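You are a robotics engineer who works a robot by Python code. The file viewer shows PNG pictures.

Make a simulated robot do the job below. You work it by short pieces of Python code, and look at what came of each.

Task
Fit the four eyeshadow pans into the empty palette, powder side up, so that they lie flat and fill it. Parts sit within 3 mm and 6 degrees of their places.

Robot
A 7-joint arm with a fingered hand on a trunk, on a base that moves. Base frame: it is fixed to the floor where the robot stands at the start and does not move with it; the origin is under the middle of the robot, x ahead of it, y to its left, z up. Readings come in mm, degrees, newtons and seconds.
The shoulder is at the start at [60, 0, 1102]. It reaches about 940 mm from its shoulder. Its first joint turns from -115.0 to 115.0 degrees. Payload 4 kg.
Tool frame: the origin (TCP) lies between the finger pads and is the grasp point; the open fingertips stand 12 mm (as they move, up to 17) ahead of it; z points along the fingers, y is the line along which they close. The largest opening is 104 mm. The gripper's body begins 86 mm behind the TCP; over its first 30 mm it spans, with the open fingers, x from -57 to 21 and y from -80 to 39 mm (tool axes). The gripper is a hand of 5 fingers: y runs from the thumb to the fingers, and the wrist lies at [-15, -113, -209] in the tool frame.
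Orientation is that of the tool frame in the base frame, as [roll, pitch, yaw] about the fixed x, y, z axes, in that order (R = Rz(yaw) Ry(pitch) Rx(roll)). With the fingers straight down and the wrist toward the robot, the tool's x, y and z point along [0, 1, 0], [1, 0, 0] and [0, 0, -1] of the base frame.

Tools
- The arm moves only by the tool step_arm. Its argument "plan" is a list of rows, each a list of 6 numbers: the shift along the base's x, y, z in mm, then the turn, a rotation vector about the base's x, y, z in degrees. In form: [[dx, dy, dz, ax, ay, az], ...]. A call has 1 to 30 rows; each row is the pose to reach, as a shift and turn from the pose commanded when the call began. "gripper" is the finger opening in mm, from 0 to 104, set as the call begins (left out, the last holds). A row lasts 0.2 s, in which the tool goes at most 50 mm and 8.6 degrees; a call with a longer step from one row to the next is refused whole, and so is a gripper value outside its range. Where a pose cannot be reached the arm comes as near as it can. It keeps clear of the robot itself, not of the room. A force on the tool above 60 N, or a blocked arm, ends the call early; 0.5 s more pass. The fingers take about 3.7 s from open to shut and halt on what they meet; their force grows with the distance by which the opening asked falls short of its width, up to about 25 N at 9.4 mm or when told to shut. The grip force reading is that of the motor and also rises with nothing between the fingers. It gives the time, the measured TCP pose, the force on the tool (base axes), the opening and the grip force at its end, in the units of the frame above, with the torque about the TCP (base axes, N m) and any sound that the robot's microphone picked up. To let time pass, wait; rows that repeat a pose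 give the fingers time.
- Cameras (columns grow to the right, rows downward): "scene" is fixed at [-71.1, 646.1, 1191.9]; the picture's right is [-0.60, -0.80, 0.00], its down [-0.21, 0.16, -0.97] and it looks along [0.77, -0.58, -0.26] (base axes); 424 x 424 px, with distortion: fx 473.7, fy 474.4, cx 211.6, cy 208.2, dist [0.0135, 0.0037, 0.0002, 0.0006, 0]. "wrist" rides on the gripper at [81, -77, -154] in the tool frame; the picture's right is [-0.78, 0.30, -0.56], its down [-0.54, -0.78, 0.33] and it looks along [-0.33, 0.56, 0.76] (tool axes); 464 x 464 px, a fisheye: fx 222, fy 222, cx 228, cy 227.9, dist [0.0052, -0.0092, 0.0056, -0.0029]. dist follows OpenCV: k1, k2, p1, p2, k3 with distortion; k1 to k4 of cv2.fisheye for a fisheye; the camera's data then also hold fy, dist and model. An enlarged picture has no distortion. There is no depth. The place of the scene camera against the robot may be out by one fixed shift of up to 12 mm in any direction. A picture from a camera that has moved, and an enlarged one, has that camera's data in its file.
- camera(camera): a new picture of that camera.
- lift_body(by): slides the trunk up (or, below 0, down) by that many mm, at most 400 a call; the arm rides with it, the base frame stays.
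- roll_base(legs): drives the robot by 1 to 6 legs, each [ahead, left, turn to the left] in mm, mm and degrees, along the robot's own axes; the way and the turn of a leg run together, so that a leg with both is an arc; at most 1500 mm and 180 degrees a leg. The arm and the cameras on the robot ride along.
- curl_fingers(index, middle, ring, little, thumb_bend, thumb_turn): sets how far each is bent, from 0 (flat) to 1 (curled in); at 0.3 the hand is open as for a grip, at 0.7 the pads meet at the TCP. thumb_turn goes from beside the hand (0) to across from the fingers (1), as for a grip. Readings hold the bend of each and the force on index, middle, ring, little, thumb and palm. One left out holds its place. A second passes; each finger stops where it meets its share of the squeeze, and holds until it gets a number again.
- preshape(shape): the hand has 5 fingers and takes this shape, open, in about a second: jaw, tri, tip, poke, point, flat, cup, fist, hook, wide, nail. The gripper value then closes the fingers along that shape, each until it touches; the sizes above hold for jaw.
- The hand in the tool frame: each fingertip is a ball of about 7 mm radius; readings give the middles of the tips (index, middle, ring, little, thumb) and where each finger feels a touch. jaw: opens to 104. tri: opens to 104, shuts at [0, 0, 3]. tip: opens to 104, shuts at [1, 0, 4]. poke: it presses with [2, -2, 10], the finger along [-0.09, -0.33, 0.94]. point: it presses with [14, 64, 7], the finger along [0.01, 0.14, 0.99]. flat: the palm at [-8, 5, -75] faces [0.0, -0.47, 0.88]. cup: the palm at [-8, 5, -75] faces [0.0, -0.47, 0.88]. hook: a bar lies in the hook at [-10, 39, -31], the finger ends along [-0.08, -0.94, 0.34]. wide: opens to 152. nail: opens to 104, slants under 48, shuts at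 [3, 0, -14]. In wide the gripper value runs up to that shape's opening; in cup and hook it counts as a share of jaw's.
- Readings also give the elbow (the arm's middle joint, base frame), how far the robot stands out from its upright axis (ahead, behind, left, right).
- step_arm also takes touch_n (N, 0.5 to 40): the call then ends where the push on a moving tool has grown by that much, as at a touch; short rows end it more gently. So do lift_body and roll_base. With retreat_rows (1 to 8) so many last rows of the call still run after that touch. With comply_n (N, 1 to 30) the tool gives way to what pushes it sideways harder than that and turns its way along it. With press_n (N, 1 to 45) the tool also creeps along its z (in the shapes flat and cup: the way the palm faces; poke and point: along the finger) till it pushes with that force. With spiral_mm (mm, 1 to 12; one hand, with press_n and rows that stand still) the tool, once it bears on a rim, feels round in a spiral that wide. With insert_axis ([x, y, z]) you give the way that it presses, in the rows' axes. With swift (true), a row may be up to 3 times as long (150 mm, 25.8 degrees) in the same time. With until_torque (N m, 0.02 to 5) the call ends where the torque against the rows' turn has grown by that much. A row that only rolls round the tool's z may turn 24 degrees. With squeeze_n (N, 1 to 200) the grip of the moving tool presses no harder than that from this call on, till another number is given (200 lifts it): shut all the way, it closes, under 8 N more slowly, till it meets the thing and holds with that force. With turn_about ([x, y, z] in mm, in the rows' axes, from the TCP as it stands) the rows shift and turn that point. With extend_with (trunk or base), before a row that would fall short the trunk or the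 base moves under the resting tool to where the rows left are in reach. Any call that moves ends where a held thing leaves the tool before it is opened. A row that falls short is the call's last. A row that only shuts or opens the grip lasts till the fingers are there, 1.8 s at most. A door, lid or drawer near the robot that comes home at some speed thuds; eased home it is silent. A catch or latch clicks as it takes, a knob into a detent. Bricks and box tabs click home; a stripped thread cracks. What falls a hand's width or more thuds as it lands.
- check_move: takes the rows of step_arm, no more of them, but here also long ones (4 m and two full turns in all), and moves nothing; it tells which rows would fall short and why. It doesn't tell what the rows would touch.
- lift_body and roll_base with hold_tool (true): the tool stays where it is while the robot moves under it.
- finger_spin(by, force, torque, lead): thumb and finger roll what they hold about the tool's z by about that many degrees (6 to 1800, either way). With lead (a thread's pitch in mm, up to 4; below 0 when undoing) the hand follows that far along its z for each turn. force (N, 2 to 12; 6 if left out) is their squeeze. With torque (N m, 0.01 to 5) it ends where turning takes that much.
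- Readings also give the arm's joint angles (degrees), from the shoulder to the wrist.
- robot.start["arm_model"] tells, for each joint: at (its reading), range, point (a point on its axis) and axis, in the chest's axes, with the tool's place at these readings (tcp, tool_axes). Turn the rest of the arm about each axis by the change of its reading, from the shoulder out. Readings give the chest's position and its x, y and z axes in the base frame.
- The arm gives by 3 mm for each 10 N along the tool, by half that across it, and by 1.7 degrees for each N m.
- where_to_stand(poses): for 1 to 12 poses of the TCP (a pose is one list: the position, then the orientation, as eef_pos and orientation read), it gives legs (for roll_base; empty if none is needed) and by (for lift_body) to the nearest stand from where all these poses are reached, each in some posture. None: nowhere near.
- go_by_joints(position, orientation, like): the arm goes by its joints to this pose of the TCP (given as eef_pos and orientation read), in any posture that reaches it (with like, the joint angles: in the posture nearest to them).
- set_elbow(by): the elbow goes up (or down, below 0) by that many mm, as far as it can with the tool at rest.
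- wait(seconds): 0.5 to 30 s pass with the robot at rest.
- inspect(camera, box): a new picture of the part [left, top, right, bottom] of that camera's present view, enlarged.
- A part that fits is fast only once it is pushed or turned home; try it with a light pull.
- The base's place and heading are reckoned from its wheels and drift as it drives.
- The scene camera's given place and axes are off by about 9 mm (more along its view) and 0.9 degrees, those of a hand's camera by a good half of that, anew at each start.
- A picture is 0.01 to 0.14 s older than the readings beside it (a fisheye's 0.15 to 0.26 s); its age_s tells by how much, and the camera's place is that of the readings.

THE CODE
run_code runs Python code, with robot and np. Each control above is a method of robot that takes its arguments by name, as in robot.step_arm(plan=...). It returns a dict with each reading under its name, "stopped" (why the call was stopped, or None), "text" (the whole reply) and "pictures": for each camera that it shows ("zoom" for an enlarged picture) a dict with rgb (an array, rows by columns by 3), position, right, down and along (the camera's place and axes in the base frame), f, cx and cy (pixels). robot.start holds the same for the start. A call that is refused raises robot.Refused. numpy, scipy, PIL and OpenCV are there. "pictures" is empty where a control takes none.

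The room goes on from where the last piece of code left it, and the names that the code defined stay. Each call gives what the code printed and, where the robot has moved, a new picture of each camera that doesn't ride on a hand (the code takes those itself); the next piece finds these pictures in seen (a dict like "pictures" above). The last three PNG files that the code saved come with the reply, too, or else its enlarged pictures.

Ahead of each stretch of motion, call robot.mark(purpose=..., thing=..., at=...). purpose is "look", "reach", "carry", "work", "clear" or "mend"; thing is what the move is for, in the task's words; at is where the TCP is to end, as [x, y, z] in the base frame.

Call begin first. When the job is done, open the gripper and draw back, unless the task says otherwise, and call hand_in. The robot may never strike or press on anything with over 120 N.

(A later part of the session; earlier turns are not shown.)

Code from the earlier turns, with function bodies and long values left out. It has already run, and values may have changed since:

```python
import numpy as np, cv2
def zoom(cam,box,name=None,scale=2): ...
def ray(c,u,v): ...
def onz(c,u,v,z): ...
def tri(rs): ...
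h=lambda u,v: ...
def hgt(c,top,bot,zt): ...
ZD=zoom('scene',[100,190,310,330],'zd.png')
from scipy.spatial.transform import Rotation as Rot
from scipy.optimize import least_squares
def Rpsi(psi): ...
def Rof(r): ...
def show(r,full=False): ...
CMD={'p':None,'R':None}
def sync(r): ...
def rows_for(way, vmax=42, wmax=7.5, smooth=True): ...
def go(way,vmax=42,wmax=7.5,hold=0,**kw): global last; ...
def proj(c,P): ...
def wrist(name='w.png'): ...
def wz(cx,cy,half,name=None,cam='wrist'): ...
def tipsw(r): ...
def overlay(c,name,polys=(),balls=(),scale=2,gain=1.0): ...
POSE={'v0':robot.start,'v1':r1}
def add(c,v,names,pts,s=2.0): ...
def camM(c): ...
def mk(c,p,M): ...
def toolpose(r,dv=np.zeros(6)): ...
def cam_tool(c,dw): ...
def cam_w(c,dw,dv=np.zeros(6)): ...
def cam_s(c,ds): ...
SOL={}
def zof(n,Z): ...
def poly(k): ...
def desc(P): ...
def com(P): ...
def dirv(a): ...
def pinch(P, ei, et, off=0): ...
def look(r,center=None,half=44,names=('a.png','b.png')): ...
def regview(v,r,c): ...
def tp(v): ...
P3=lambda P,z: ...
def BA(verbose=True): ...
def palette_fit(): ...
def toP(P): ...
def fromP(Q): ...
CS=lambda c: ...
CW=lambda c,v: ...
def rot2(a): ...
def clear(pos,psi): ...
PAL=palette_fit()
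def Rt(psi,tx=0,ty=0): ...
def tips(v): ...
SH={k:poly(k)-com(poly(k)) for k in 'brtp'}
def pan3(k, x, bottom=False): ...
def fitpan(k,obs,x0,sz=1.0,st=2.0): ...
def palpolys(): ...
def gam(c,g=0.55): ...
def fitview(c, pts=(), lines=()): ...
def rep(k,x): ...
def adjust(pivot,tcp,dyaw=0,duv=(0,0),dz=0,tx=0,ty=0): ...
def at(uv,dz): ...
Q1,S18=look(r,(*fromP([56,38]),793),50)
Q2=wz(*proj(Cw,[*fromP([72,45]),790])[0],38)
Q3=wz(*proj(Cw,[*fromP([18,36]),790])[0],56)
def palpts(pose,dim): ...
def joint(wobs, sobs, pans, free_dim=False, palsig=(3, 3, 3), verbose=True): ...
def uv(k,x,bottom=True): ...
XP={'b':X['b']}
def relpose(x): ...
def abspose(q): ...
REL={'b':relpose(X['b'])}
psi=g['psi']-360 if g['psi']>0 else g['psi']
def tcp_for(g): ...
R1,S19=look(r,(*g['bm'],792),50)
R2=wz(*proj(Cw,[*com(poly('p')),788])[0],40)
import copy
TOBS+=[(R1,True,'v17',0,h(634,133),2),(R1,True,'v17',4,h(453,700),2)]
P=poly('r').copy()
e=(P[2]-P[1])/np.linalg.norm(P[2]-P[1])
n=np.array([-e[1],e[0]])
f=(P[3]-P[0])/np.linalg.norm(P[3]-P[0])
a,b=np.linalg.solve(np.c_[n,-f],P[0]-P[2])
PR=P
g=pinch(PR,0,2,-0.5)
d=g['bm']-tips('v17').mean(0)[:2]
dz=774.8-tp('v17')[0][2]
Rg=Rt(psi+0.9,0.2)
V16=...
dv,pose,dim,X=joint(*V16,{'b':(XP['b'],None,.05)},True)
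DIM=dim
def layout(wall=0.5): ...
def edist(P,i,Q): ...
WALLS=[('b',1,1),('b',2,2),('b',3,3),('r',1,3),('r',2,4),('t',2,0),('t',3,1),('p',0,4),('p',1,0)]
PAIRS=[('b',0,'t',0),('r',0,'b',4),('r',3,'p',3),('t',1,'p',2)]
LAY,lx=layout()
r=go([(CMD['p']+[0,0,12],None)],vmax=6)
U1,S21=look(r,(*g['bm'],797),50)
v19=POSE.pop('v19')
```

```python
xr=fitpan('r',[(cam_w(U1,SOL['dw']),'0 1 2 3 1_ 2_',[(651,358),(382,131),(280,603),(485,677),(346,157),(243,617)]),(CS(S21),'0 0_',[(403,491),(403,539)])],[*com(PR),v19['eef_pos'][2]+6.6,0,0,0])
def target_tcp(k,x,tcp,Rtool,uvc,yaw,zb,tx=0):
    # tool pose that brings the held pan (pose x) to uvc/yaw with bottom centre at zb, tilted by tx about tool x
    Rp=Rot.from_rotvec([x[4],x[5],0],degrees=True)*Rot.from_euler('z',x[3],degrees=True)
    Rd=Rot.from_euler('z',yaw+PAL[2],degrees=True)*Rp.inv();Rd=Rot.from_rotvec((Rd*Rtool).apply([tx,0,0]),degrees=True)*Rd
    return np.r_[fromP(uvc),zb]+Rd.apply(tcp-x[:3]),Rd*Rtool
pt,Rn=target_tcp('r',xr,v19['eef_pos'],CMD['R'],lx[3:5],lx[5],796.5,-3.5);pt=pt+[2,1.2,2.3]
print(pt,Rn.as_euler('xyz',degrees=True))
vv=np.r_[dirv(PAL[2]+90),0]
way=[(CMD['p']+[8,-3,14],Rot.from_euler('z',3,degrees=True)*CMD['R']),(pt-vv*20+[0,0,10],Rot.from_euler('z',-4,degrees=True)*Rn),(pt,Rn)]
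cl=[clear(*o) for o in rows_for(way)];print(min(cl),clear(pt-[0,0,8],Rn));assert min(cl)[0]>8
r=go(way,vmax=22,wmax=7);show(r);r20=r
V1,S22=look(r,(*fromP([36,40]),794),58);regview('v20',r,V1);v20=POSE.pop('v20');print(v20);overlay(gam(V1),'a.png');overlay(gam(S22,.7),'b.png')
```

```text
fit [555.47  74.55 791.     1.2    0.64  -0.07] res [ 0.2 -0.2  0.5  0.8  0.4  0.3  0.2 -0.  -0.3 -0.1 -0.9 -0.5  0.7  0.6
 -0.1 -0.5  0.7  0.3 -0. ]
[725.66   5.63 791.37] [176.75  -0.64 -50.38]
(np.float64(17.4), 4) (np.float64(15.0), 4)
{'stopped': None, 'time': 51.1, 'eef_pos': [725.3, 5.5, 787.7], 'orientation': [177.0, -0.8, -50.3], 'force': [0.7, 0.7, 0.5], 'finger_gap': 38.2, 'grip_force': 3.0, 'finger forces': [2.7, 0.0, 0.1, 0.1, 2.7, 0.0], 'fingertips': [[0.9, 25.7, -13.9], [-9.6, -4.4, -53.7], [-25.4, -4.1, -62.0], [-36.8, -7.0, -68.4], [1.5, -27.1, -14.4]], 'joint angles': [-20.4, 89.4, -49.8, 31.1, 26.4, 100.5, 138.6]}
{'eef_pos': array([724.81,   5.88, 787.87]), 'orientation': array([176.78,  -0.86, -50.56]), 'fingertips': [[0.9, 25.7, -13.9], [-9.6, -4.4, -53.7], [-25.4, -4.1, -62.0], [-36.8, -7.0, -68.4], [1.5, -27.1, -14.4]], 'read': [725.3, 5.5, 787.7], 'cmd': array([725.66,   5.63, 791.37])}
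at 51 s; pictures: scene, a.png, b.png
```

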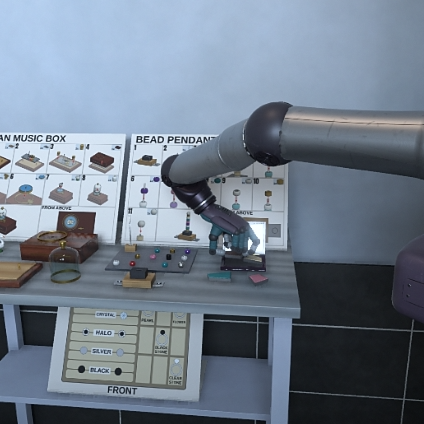

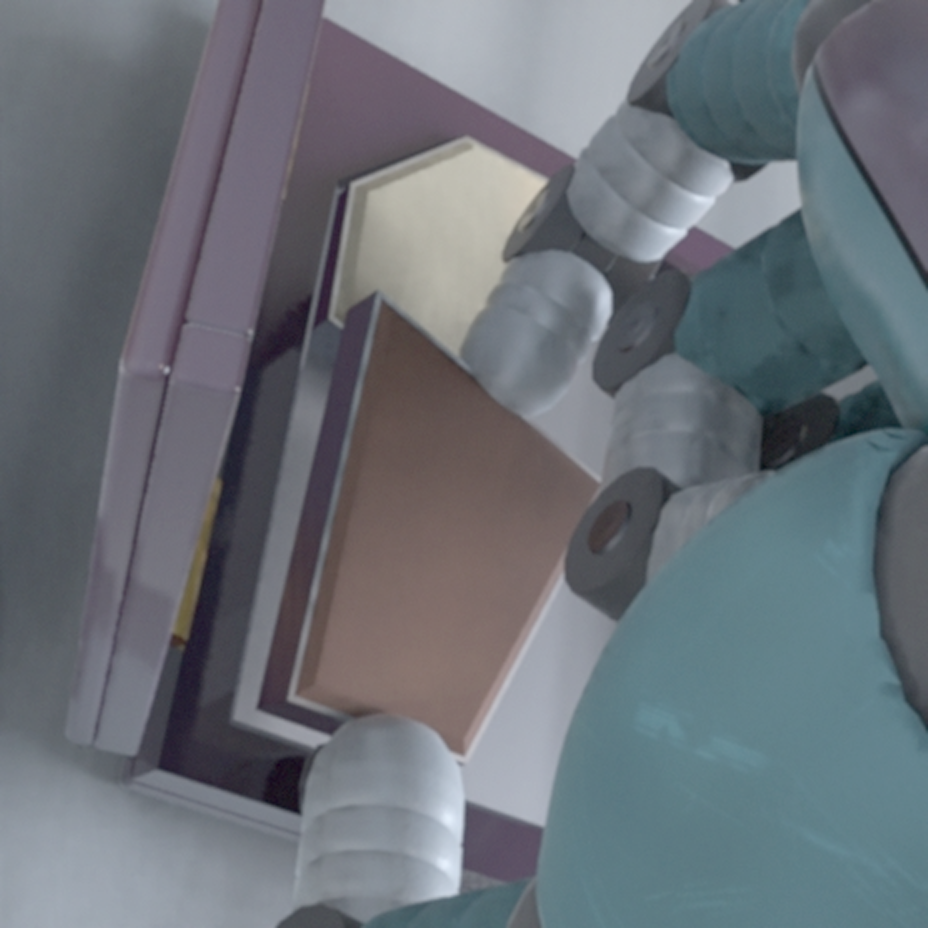

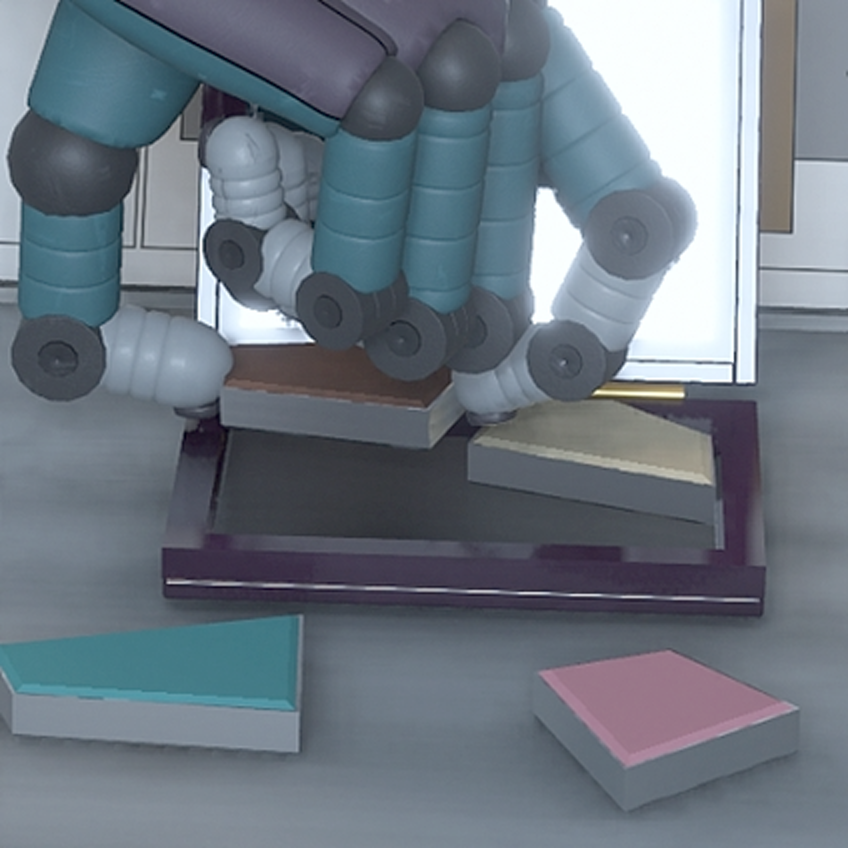

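```python
def gaps(X,k=None):
    W,H,c=DIM[:3];I=np.array([[0,0],[W,0],[W,H-c],[W-c,H],[0,H]]);L={m:uv(m,X[m]) for m in X}
    for m in REL:
        if m not in L: L[m]=uv(m,abspose(REL[m]))
    for m,i,w in WALLS:
        if m in X and (k is None or m==k): print(' ',m,'wall',['front','right','cut','back','left'][w],-edist(I,w,L[m][[i,(i+1)%len(L[m])]]))
    for a,i,b,j in PAIRS:
        if a in L and b in L and (k is None or k in(a,b)): print(' ',a,b,edist(L[a],i,L[b][[j,(j+1)%len(L[b])]]))
    for m in X:
        if k is None or m==k:
            i='brtp'.index(m)*3;q=relpose(X[m]);print(m,'err uv',q[:2]-lx[i:i+2],'yaw',round((q[2]-lx[i+2]+180)%360-180,2),'bottom over rim',pan3(m,X[m],True)[:,2]-SOL['Z'][0]-DIM[5],L[m].round(1).tolist())
xr0=abspose(lx[3:6]);xr0[2]=795
dv,pose,dim,X=joint([(V1,[('O3',(156,768)),('C4',(230,721)),('C3',(336,185)),('C4-C0',(543,828)),('O3-O0',(299,814)),('O3-O0',(510,882)),('O1-O2',(325,18)),('O1-O2',(572,157)),('O1-O2',(735,248)),('b2',(468,136)),('b3',(347,183)),('b4',(327,319)),
  ('r1',(378,291)),('r2',(287,700)),('r3',(466,763)),('r2_',(257,709)),('r1_',(347,313)),('r0-r1',(598,479))])],
 [(S22,[('O0',(163,547)),('O1',(766,567)),('O2',(757,402)),('b0',(469,440)),('b0_',(468,480)),('b1',(714,486)),('r3',(222,387)),('r3_',(222,426)),('r0',(430,407)),('r0_',(430,448))])],
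 {'b':(abspose(REL['b']),None,.05),'r':(xr0,2,4)},palsig=(.3,.3,.3))
PAL[:3]=pose;gaps(X);PP=palpts(pose,DIM)
overlay(gam(cam_w(V1,SOL['dw'],dv)),'a.png',[PP['C'],PP['O'],pan3('b',X['b']),pan3('r',X['r'])]);print(X['r'],v20['eef_pos']+dv[:3])
```

```text
dv [-0.64 -1.67  0.26 -0.02 -0.02 -0.09] pal [ 705.41   48.81 -131.66] dim [84.89 60.76 16.29  0.83  7.52  9.99  4.76] rms 0.69 [('b0', 1.8)]
  b wall right [0.4  0.38]
  b wall cut [-0.38  0.3 ]
  b wall back [-0.19  0.13]
  r wall back [ 0.42 -0.05]
  r wall left [-0.09 -0.32]
  r b [1.27 1.67]
b err uv [-0.03  0.67] yaw 0.91 bottom over rim [-5.23 -5.23 -5.23 -5.23 -5.23] [[42.2, 39.0], [84.5, 22.3], [84.5, 45.4], [68.0, 61.0], [48.4, 60.6]]
r err uv [-0.77  0.33] yaw -0.57 bottom over rim [6.37 6.56 3.68 3.94] [[36.3, 25.2], [46.9, 60.3], [-0.1, 60.8], [-0.3, 39.3]]
[725.13   0.97 795.89  50.95  -2.13   2.89] [724.17   4.21 788.14]
at 51 s; pictures: a.png
```

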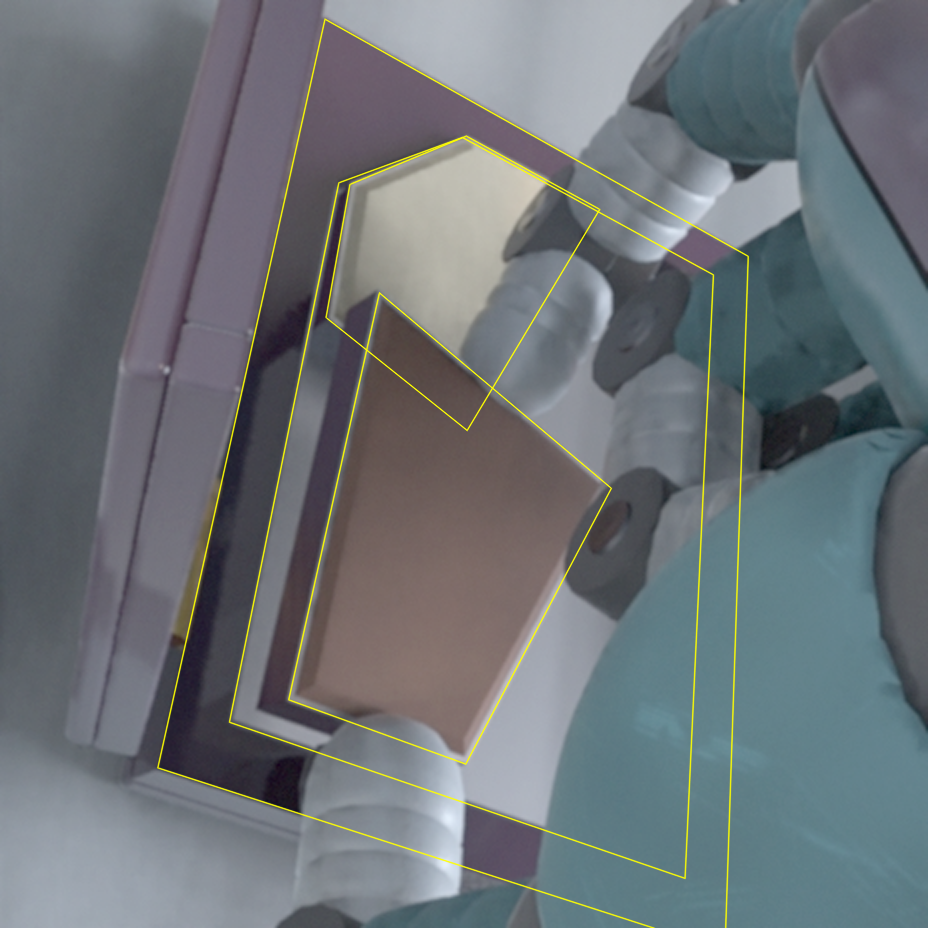

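```python
REL['b']=(REL['b']+relpose(X['b']))/2
pn,Rn=adjust(X['r'][:3],v20['eef_pos']+dv[:3],0.55,(0.8,-0.5),-2.9);xr1=X['r']
r=go([(pn,Rn)],vmax=2.5);show(r);r21=r
V2,S23=look(r,(*fromP([36,40]),794),58);regview('v21',r,V2);v21=POSE.pop('v21');print(v21);overlay(gam(V2),'a.png');overlay(gam(S23,.7),'b.png')
```

```text
{'stopped': None, 'time': 52.0, 'eef_pos': [724.2, 4.6, 786.2], 'orientation': [176.8, -0.8, -49.9], 'force': [0.8, -1.0, -1.1], 'finger_gap': 38.2, 'grip_force': 3.1, 'finger forces': [2.8, 0.0, 0.0, 0.0, 2.7, 0.0], 'fingertips': [[0.9, 25.7, -13.9], [-9.6, -4.4, -53.7], [-25.4, -4.1, -62.0], [-36.8, -7.0, -68.4], [1.5, -27.1, -14.4]], 'joint angles': [-20.7, 89.4, -49.9, 31.8, 26.2, 99.8, 138.1]}
{'eef_pos': array([724.33,   5.73, 786.56]), 'orientation': array([176.83,  -0.96, -50.  ]), 'fingertips': [[0.9, 25.7, -13.9], [-9.6, -4.4, -53.7], [-25.4, -4.1, -62.0], [-36.8, -7.0, -68.4], [1.5, -27.1, -14.4]], 'read': [724.2, 4.6, 786.2], 'cmd': array([724.72,   5.36, 788.47])}
at 52 s; pictures: scene, a.png, b.png
```

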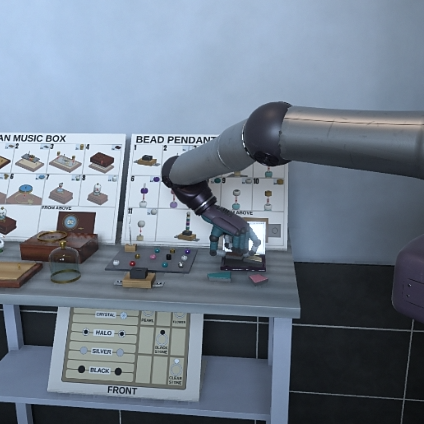

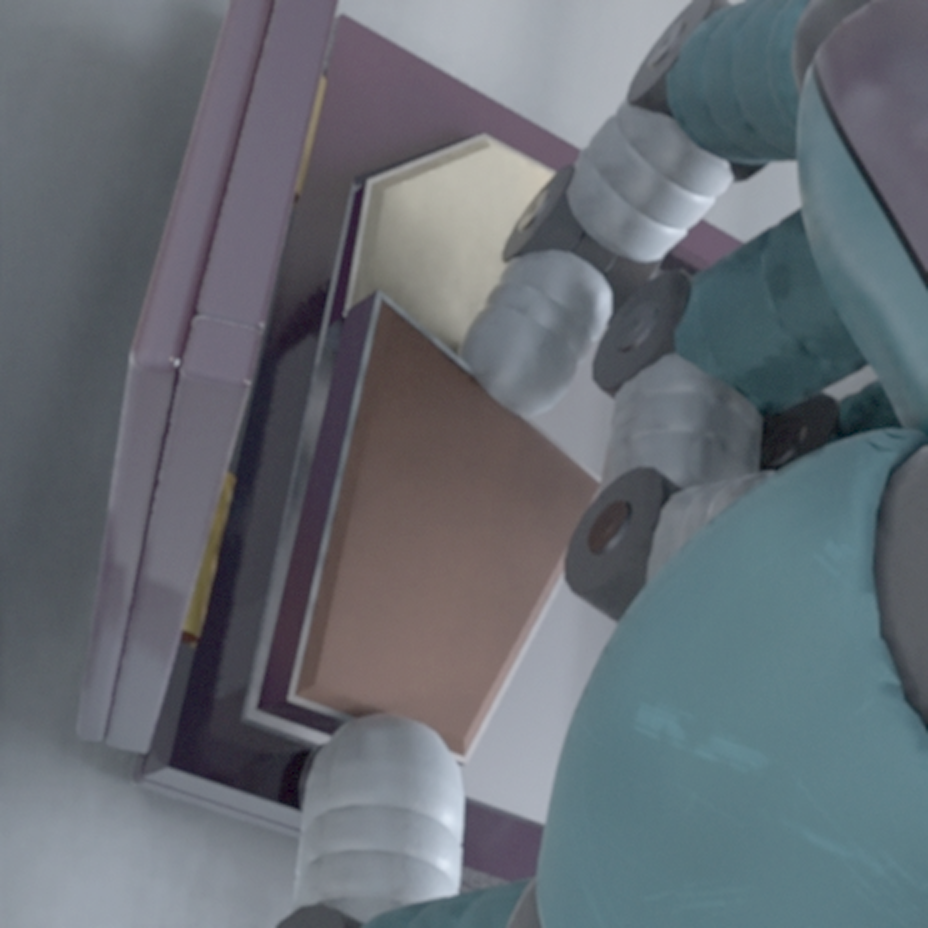

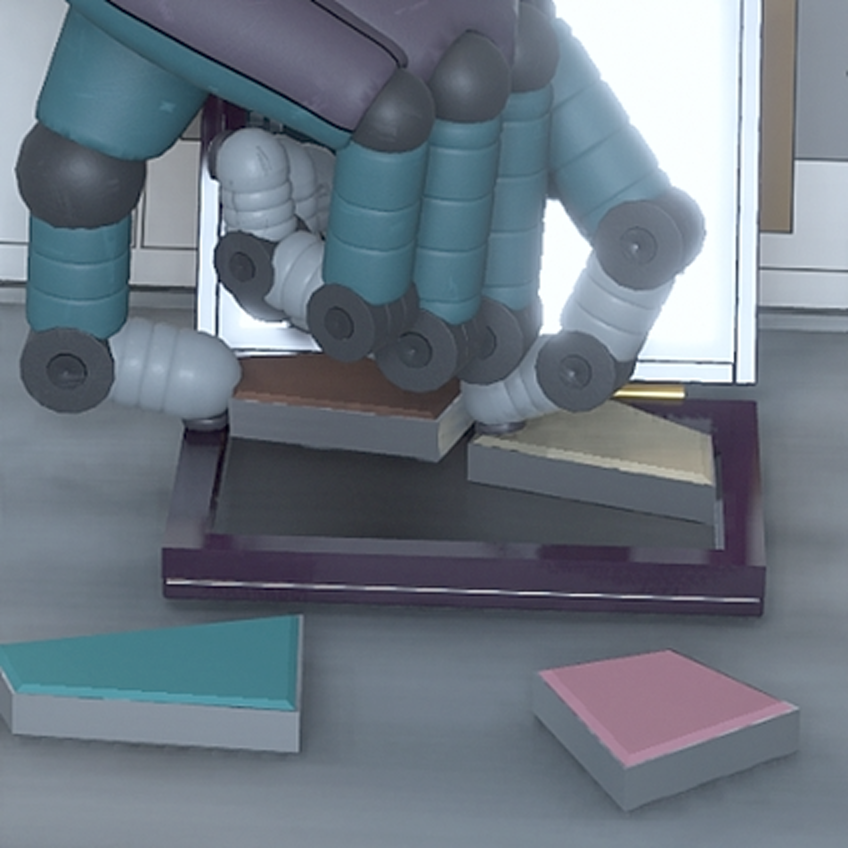

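```python
RH=[('r1',(378,291)),('r2',(287,700)),('r3',(466,763)),('r2_',(257,709)),('r1_',(347,313)),('r0-r1',(598,479))]
SB=[('O0',(163,547)),('O1',(766,567)),('O2',(757,402)),('b0',(469,440)),('b0_',(468,480)),('b1',(714,486))]
dv,pose,dim,X=joint([(V2,[('O3',(167,765)),('C4',(242,718)),('C3',(353,180)),('C4-C0',(544,824)),('O3-O0',(299,808)),('O3-O0',(515,880)),('O2',(342,14)),('O1-O2',(579,150)),('O1-O2',(743,243)),('b2',(486,132)),('b3',(365,179)),('b4',(343,314))]+RH)],
 [(S23,SB+[('r3',(231,398)),('r3_',(231,437)),('r0',(439,419)),('r0_',(439,460))])],
 {'b':(abspose(REL['b']),None,.05),'r':(xr1-[0,0,2.5,0,0,0],2,4)},palsig=(.3,.3,.3))
PAL[:3]=pose;gaps(X)
```

```text
dv [ 0.   -2.44 -0.65  0.04 -0.07 -0.12] pal [ 705.41   48.45 -131.74] dim [84.89 60.76 16.29  0.83  7.52  9.99  4.76] rms 0.76 [('C4-C0', 1.5), ('r0-r1', 1.6), ('b0', 1.6), ('r3', -2.2)]
  b wall right [0.63 0.45]
  b wall cut [-0.2   0.32]
  b wall back [-0.13  0.06]
  r wall back [-0.35 -0.07]
  r wall left [0.21 0.32]
  r b [1.21 1.1 ]
b err uv [-0.11  0.63] yaw 0.52 bottom over rim [-5.23 -5.23 -5.23 -5.23 -5.23] [[42.1, 39.1], [84.3, 22.1], [84.4, 45.2], [68.0, 60.9], [48.4, 60.7]]
r err uv [-0.24  0.72] yaw 0.34 bottom over rim [3.94 4.09 1.21 1.5 ] [[37.2, 25.8], [47.3, 61.1], [0.2, 60.8], [0.3, 39.4]]
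at 52 s; pictures: none, as the robot has not moved
```

```python
pn,Rn=adjust(X['r'][:3],v21['eef_pos']+dv[:3],-0.2,(0.15,-0.6),-0.8);xr1=X['r']
r=go([(pn,Rn)]);show(r);r22=r
V3,S24=look(r,(*fromP([36,40]),794),58);regview('v22',r,V3);v22=POSE.pop('v22');print(v22);overlay(gam(V3),'a.png');overlay(gam(S24,.7),'b.png');print(V3['cx'],V3['cy'],V2['cx'],V2['cy'])
```

```text
{'stopped': None, 'time': 52.7, 'eef_pos': [724.3, 6.7, 785.0], 'orientation': [176.8, -0.9, -49.9], 'force': [1.0, -0.3, 1.3], 'finger_gap': 38.2, 'grip_force': 3.3, 'finger forces': [3.9, 0.0, 0.0, 0.0, 2.9, 0.0], 'fingertips': [[0.9, 25.7, -13.9], [-9.6, -4.4, -53.7], [-25.4, -4.1, -62.0], [-36.8, -7.0, -68.4], [1.5, -27.1, -14.4]], 'joint angles': [-20.8, 89.5, -49.8, 31.7, 26.3, 99.8, 138.2]}
{'eef_pos': array([724.19,   6.56, 785.53]), 'orientation': array([176.86,  -0.95, -50.08]), 'fingertips': [[0.9, 25.7, -13.9], [-9.6, -4.4, -53.7], [-25.4, -4.1, -62.0], [-36.8, -7.0, -68.4], [1.5, -27.1, -14.4]], 'read': [724.3, 6.7, 785.0], 'cmd': array([724.19,   5.65, 787.67])}
206.6 148.7 206.6 144.6
at 53 s; pictures: scene, a.png, b.png
```

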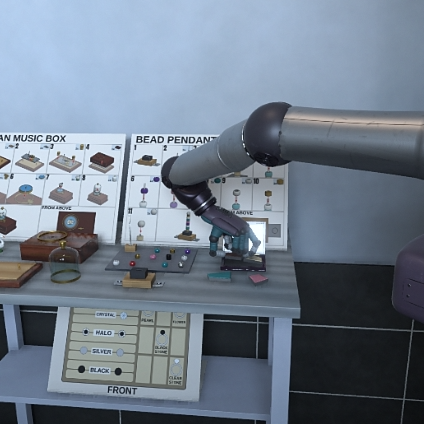

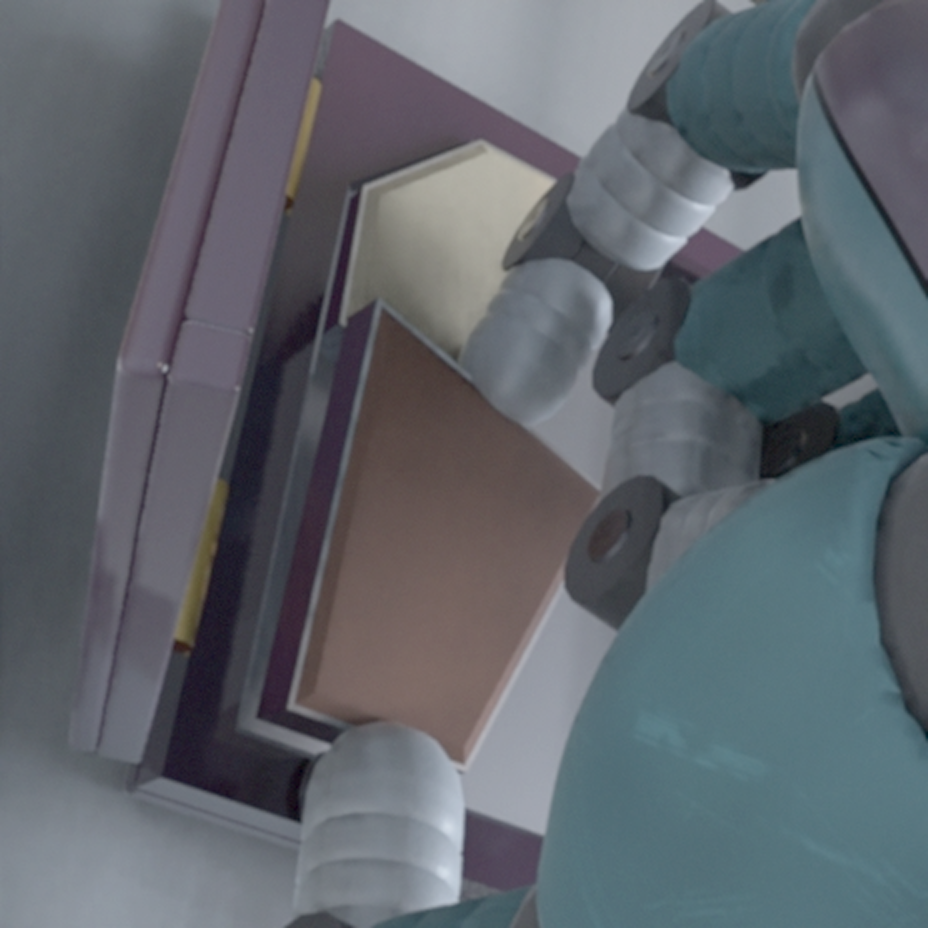

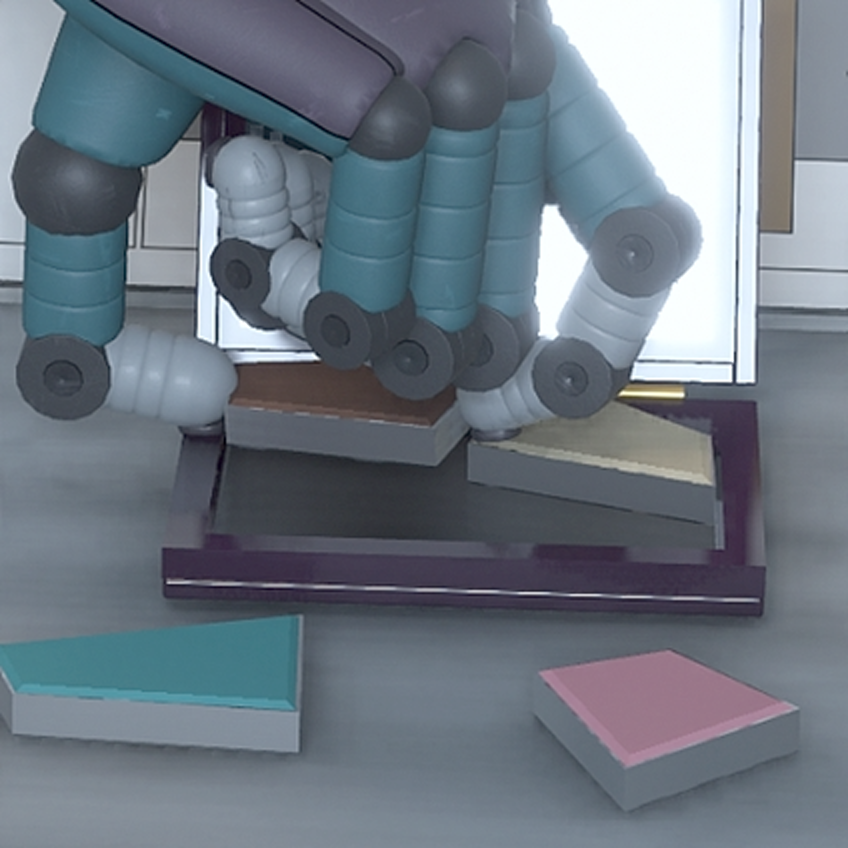

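```python
V4,S25=look(r,(*fromP([36,40]),794),58);print(V4['position'],V3['position'],V4['cx'],V4['cy'])
def shift(a,b,box):
    x0,y0,x1,y1=[v//2 for v in box];A=cv2.cvtColor(gam(a)['rgb'],cv2.COLOR_RGB2GRAY).astype(np.float32);B=cv2.cvtColor(gam(b)['rgb'],cv2.COLOR_RGB2GRAY).astype(np.float32)
    m=cv2.matchTemplate(B,A[y0:y1,x0:x1],cv2.TM_CCOEFF_NORMED);j,i=np.unravel_index(m.argmax(),m.shape)
    f=lambda l,c,r:.5*(l-r)/(l-2*c+r);return 2*np.array([i+f(*m[j,i-1:i+2])-x0,j+f(*m[j-1:j+2,i])-y0])
for a,b in((S22,S23),(S23,S24),(S24,S25)): print('scene',shift(a,b,(20,340,200,420)),shift(a,b,(380,390,460,470)),shift(a,b,(540,640,800,800)))
for a,b in((V1,V2),(V2,V3),(V3,V4)): print('wrist',shift(a,b,(130,700,250,800)),shift(a,b,(330,110,520,220)),shift(a,b,(400,680,520,780)))
q=proj(CS(robot.start['pictures']['scene']),[*fromP([22,40]),794])[0];S26=wz(*q,18,None,'scene');overlay(gam(S26,.6),'b.png');overlay(gam(V4),'a.png')
```

```text
[840.    1.1 936.4] [840.    1.1 936.4] 206.6 148.7
scene [ 8.43 11.73] [ 8.17 11.72] [-0.01 -0.01]
scene [-3.88  6.81] [-3.11  6.53] [-0.02  0.01]
scene [ 0.02 -0.  ] [-0.01  0.03] [ 0.01 -0.  ]
wrist [10.68 -2.03] [15.75 -2.82] [-0.03 -0.02]
wrist [-6.62 10.07] [-4.06  5.85] [-0.06  8.43]
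wrist [-0.04 -0.  ] [0.01 0.01] [0.02 0.02]
at 53 s; pictures: b.png, a.png
```

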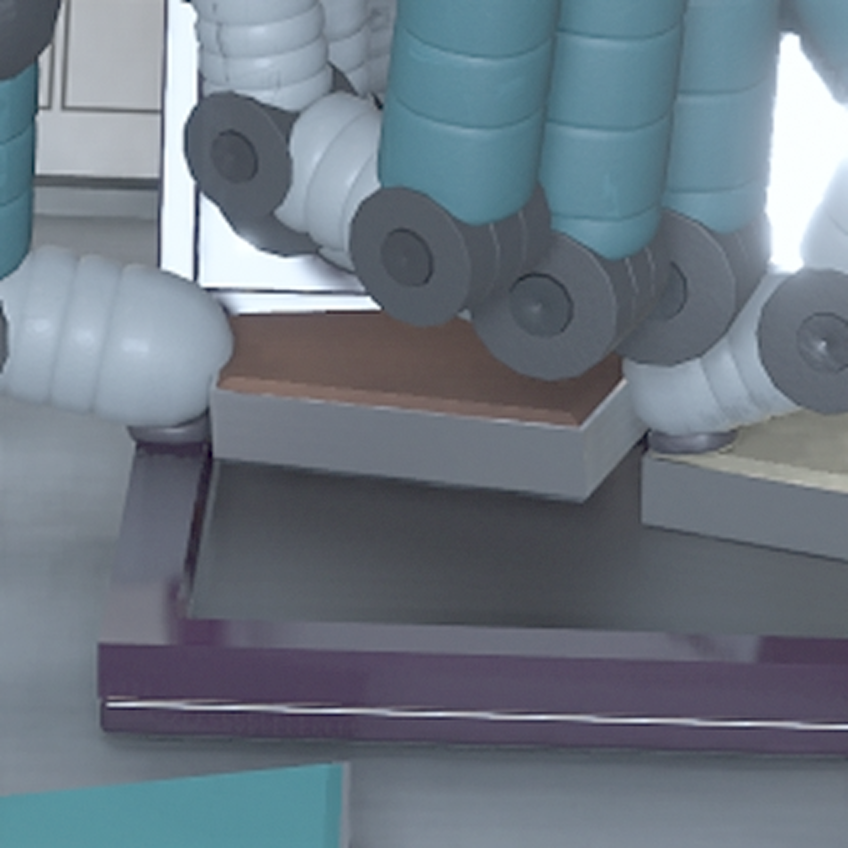

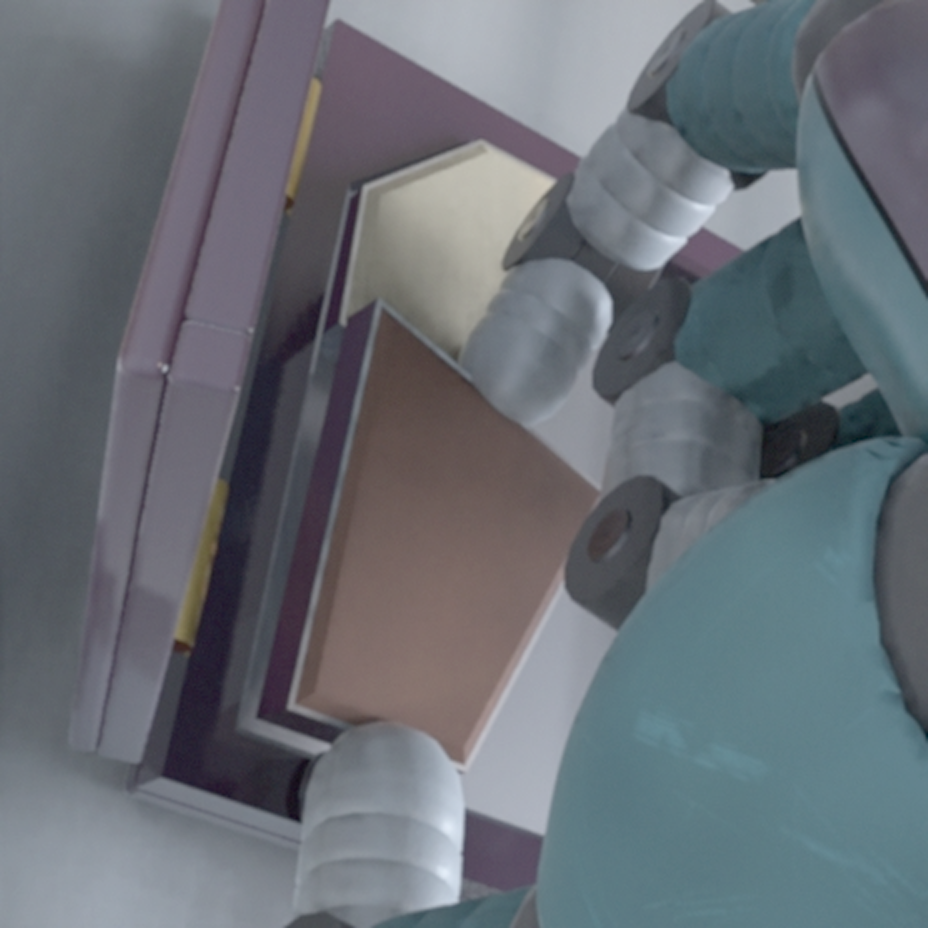

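```python
pn,Rn=adjust(xr1[:3],v22['eef_pos']+dv[:3],0,(0.45,0.1),0.3)
r=go([(pn,Rn)],hold=3,squeeze_n=2);show(r);r23=r
V5,S27=look(r,(*fromP([36,40]),794),58,(None,None));print(V5['position'],V5['cx'],V5['cy'])
S28=wz(*q,18,None,'scene');overlay(gam(S28,.6),'b.png');overlay(gam(V5),'a.png')
for a,b in((S23,S27),): print('scene',shift(a,b,(20,340,200,420)),shift(a,b,(380,390,460,470)),shift(a,b,(600,520,790,630)))
for a,b in((V2,V5),): print('wrist',shift(a,b,(130,700,250,800)),shift(a,b,(330,110,520,220)),shift(a,b,(400,680,520,780)))
```

```text
{'stopped': None, 'time': 53.7, 'eef_pos': [723.8, 6.5, 785.4], 'orientation': [176.8, -0.9, -49.9], 'force': [0.8, 0.1, 0.2], 'finger_gap': 37.9, 'grip_force': 1.5, 'finger forces': [3.0, 0.1, 0.0, 0.0, 2.4, 0.1], 'fingertips': [[0.9, 25.7, -13.9], [-9.9, -4.3, -51.0], [-25.4, -5.8, -60.5], [-36.2, -7.4, -65.8], [1.1, -28.1, -13.6]], 'joint angles': [-20.7, 89.5, -49.8, 31.8, 26.2, 99.7, 138.1]}
[840.1  -1.2 935.9] 202.3 140.4
scene [-1.88  4.43] [-2.01  5.57] [0.   0.01]
wrist [-12.81  -6.59] [-11.19  -9.33] [-12.03  -7.95]
at 54 s; pictures: scene, b.png, a.png
```

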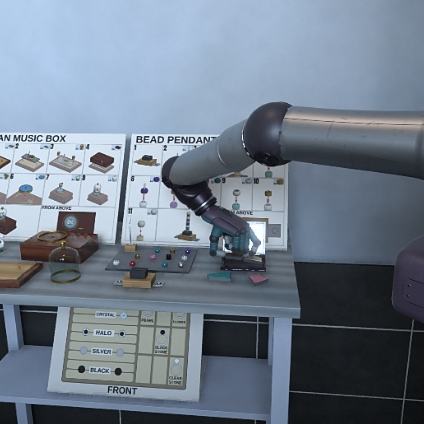

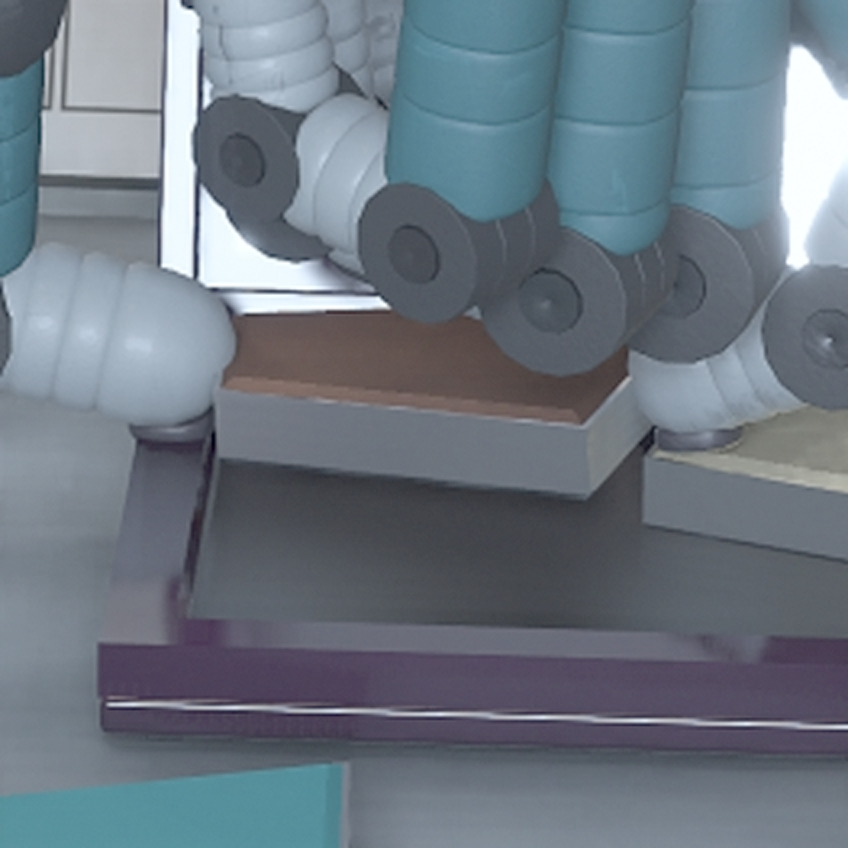

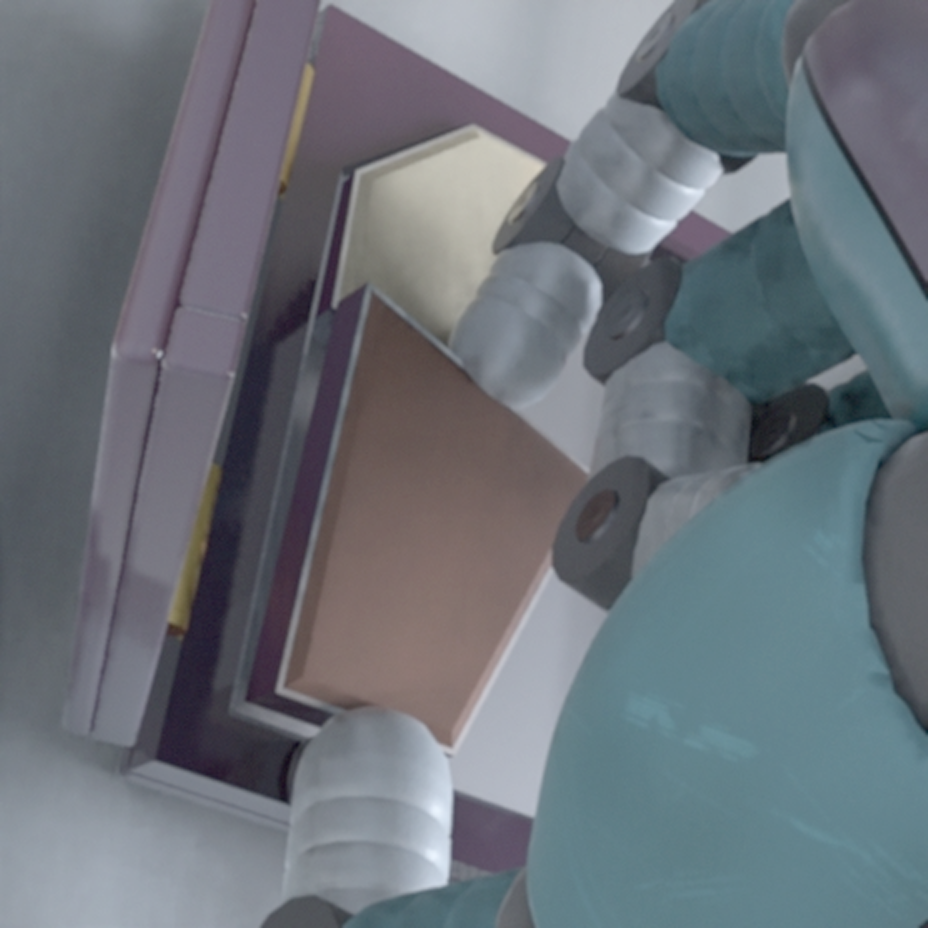

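```python
robot.mark(purpose='clear',thing='brown eyeshadow pan',at=[float(v) for v in CMD['p']])
r=go([(CMD['p'],None)],gripper=46);show(r);r24=r
V6,S29=look(r,(*fromP([36,40]),794),58,(None,None));regview('v24',r,V6);v24=POSE.pop('v24');overlay(gam(V6),'a.png');overlay(gam(S29,.7),'b.png')
```

```text
{'stopped': None, 'time': 54.7, 'eef_pos': [723.8, 6.4, 785.7], 'orientation': [177.0, -0.9, -49.9], 'force': [-0.4, -0.6, 1.7], 'finger_gap': 46.6, 'grip_force': 0.0, 'finger forces': [0.2, 0.0, 0.1, 0.0, 1.5, 0.0], 'fingertips': [[1.0, 30.0, -13.4], [-9.9, -4.3, -51.0], [-25.4, -5.8, -60.5], [-36.5, -7.7, -65.9], [0.6, -31.4, -14.7]], 'joint angles': [-20.7, 89.4, -49.8, 31.9, 26.2, 99.7, 138.1]}
at 55 s; pictures: scene, a.png, b.png
```

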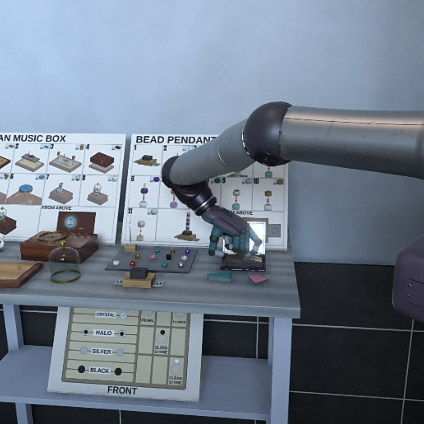

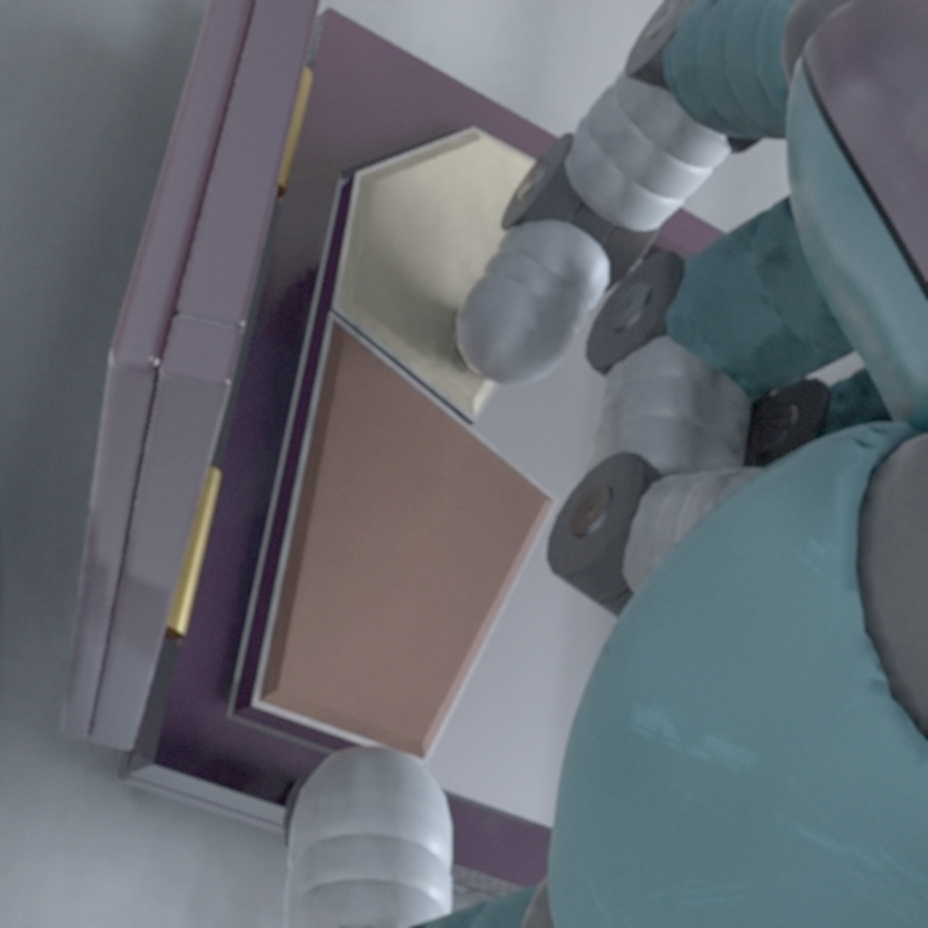

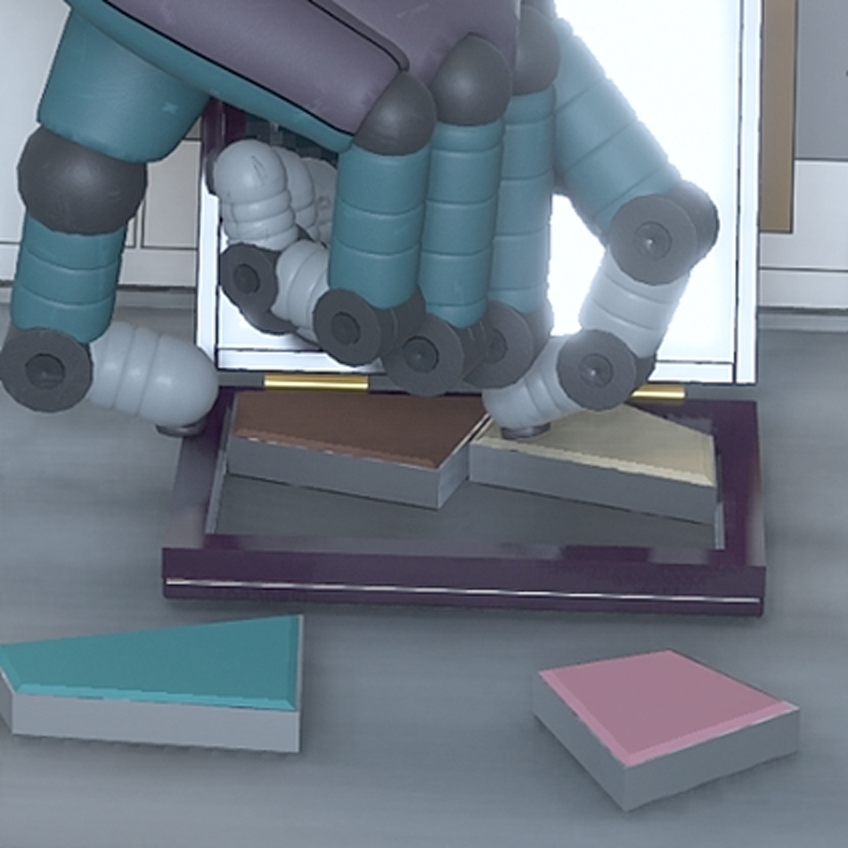

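```python
SB=[('O0',(163,547)),('O1',(766,567)),('O2',(757,402)),('b0',(471,440)),('b0_',(470,480)),('b1',(715,486))]
dv,pose,dim,X=joint([(V6,[('O3',(153,763)),('C4',(227,716)),('C3',(342,173)),('C4-C0',(552,828)),('O3-O0',(284,806)),('O3-O0',(530,889)),('O2',(330,8)),('O1-O2',(558,138)),('b2',(475,126)),('b3',(354,173)),('b4',(331,309)),('b0',(473,423)),('r0',(556,498)),('r1',(332,315)),('r2',(250,705)),('r3',(427,760))])],
 [(S29,SB+[('r3',(228,436)),('r3_',(228,474)),('r0',(439,470)),('r0_',(439,509))])],
 {'b':(abspose(REL['b']),None,.05),'r':(abspose(lx[3:6]),1,2)},palsig=(.3,.3,.3))
PAL[:3]=pose;gaps(X);REL['b']=relpose(X['b']);REL['r']=relpose(X['r'])
for k,a,b in(('t',3,1),('t',1,3),('t',0,2),('t',2,0),('p',2,0),('p',3,1)):
    g=pinch(poly(k),a,b,0);i='brtp'.index(k)*3;print(k,a,b,'pick',round(g['psi'],1),'place',round((g['psi']+lx[i+2]+PAL[2]+180)%360-180,1),'w',round(g['w'],1),g['info'],'idx uv',toP(g['bi']),'thumb uv',toP(g['bt']))
print(toP(poly('t')),toP(poly('p')));print('mat',[toP(onz(CS(ZD),*h(*q),780.6)) for q in[(360,474),(395,382),(328,455),(258,530),(205,535)]])
```

```text
dv [-0.61 -1.05 -0.05  0.01 -0.06 -0.02] pal [ 705.6    48.55 -131.72] dim [84.89 60.76 16.29  0.83  7.52  9.99  4.76] rms 0.75 [('C4-C0', 1.6), ('r3', 2.4), ('b0', 1.9)]
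  b wall right [0.18 0.16]
  b wall cut [-0.35  0.34]
  b wall back [0.07 0.4 ]
  r wall back [0.44 0.7 ]
  r wall left [0.5  0.62]
  r b [0.89 0.95]
b err uv [0.19 0.41] yaw 0.93 bottom over rim [-5.23 -5.23 -5.23 -5.23 -5.23] [[42.4, 38.7], [84.7, 22.0], [84.7, 45.1], [68.2, 60.7], [48.6, 60.4]]
r err uv [ 0.1  -0.06] yaw 0.35 bottom over rim [-4.89 -5.17 -5.15 -4.98] [[37.6, 25.1], [47.6, 60.3], [0.5, 60.1], [0.6, 38.6]]
t 3 1 pick 58.4 place -140.1 w 48.7 [(np.float64(10.4), np.float64(19.5)), (np.float64(20.6), np.float64(39.0))] idx uv [-36.96 -56.69] thumb uv [ 25.16 -45.81]
t 1 3 pick -121.6 place 39.9 w 48.7 [(np.float64(20.6), np.float64(39.0)), (np.float64(10.4), np.float64(19.5))] idx uv [ 24.06 -45.84] thumb uv [-38.   -57.03]
t 0 2 pick 145.4 place -53.1 w 30.1 [(np.float64(25.7), np.float64(45.8)), (np.float64(23.9), np.float64(53.4))] idx uv [ -2.61 -71.86] thumb uv [ -8.34 -27.94]
t 2 0 pick -34.6 place 126.9 w 30.1 [(np.float64(23.9), np.float64(53.4)), (np.float64(25.7), np.float64(45.8))] idx uv [ -7.99 -28.98] thumb uv [ -2.69 -72.96]
p 2 0 pick -7.6 place -139.9 w 33.8 [(np.float64(14.1), np.float64(24.6)), (np.float64(18.9), np.float64(37.1))] idx uv [ 61.55 -37.37] thumb uv [ 88.64 -77.12]
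p 3 1 pick 80.2 place -52.0 w 30.9 [(np.float64(19.6), np.float64(38.9)), (np.float64(12.5), np.float64(29.4))] idx uv [ 56.03 -68.63] thumb uv [ 94.24 -44.56]
[[-27.71 -63.27]
 [ 18.   -66.68]
 [ 16.79 -27.73]
 [-33.86 -44.74]] [[ 69.42 -84.08]
 [ 96.87 -59.08]
 [ 77.13 -37.27]
 [ 55.   -47.98]]
mat [array([-75.45, -22.93]), array([-72.97, 121.85]), array([-96.85,   2.36]), array([-117.64,  -98.83]), array([-143.29, -106.91])]
at 55 s; pictures: none, as the robot has not moved
```

```python
g=pinch(poly('t'),1,3,-2.0);print(g);tg=tcp_for(g)
robot.mark(purpose='clear',thing='brown eyeshadow pan',at=[float(v) for v in CMD['p']+[0,0,12]-vv*4])
r=go([(CMD['p']+[0,0,5],None),(CMD['p']+[0,0,12]-vv*4,None)],vmax=10)
robot.mark(purpose='reach',thing='teal eyeshadow pan',at=[float(tg[0]),float(tg[1]),774])
r=go([(np.r_[tg,794]+[1.5,1.2,0],Rt(g['psi']))],vmax=24,gripper=50,hold=1);show(r);r25=r
X1,S30=look(r,(*g['bm'],792),54);regview('v25',r,X1);print(POSE['v25']);overlay(gam(X1,.7),'a.png')
```

```text
{'psi': np.float64(-121.63952840132436), 'mid': array([670.75,  88.02]), 'w': np.float64(48.13035946420829), 'info': [(np.float64(18.6), np.float64(39.0)), (np.float64(12.4), np.float64(19.5))], 'bi': array([653.82,  62.4 ]), 'bt': array([686.46, 115.67]), 'bm': array([670.14,  89.03])}
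{'stopped': None, 'time': 57.5, 'eef_pos': [667.9, 91.4, 791.6], 'orientation': [179.8, -0.2, -31.7], 'force': [-1.3, -0.7, -0.1], 'finger_gap': 49.6, 'grip_force': 0.1, 'finger forces': [0.0, 0.0, 0.0, 0.0, 0.0, 0.0], 'fingertips': [[0.4, 31.9, -12.7], [-9.0, -4.2, -47.6], [-25.7, -6.7, -54.7], [-35.9, -7.9, -62.4], [1.1, -32.7, -13.0]], 'joint angles': [-42.0, 80.0, -50.3, 60.3, 24.9, 81.7, 125.7]}
{'eef_pos': array([668.96,  89.69, 791.98]), 'orientation': array([179.68,  -0.4 , -31.98]), 'fingertips': [[0.4, 31.9, -12.7], [-9.0, -4.2, -47.6], [-25.7, -6.7, -54.7], [-35.9, -7.9, -62.4], [1.1, -32.7, -13.0]], 'read': [667.9, 91.4, 791.6], 'cmd': array([670.71,  90.81, 794.  ])}
at 58 s; pictures: scene, b.png, a.png
```

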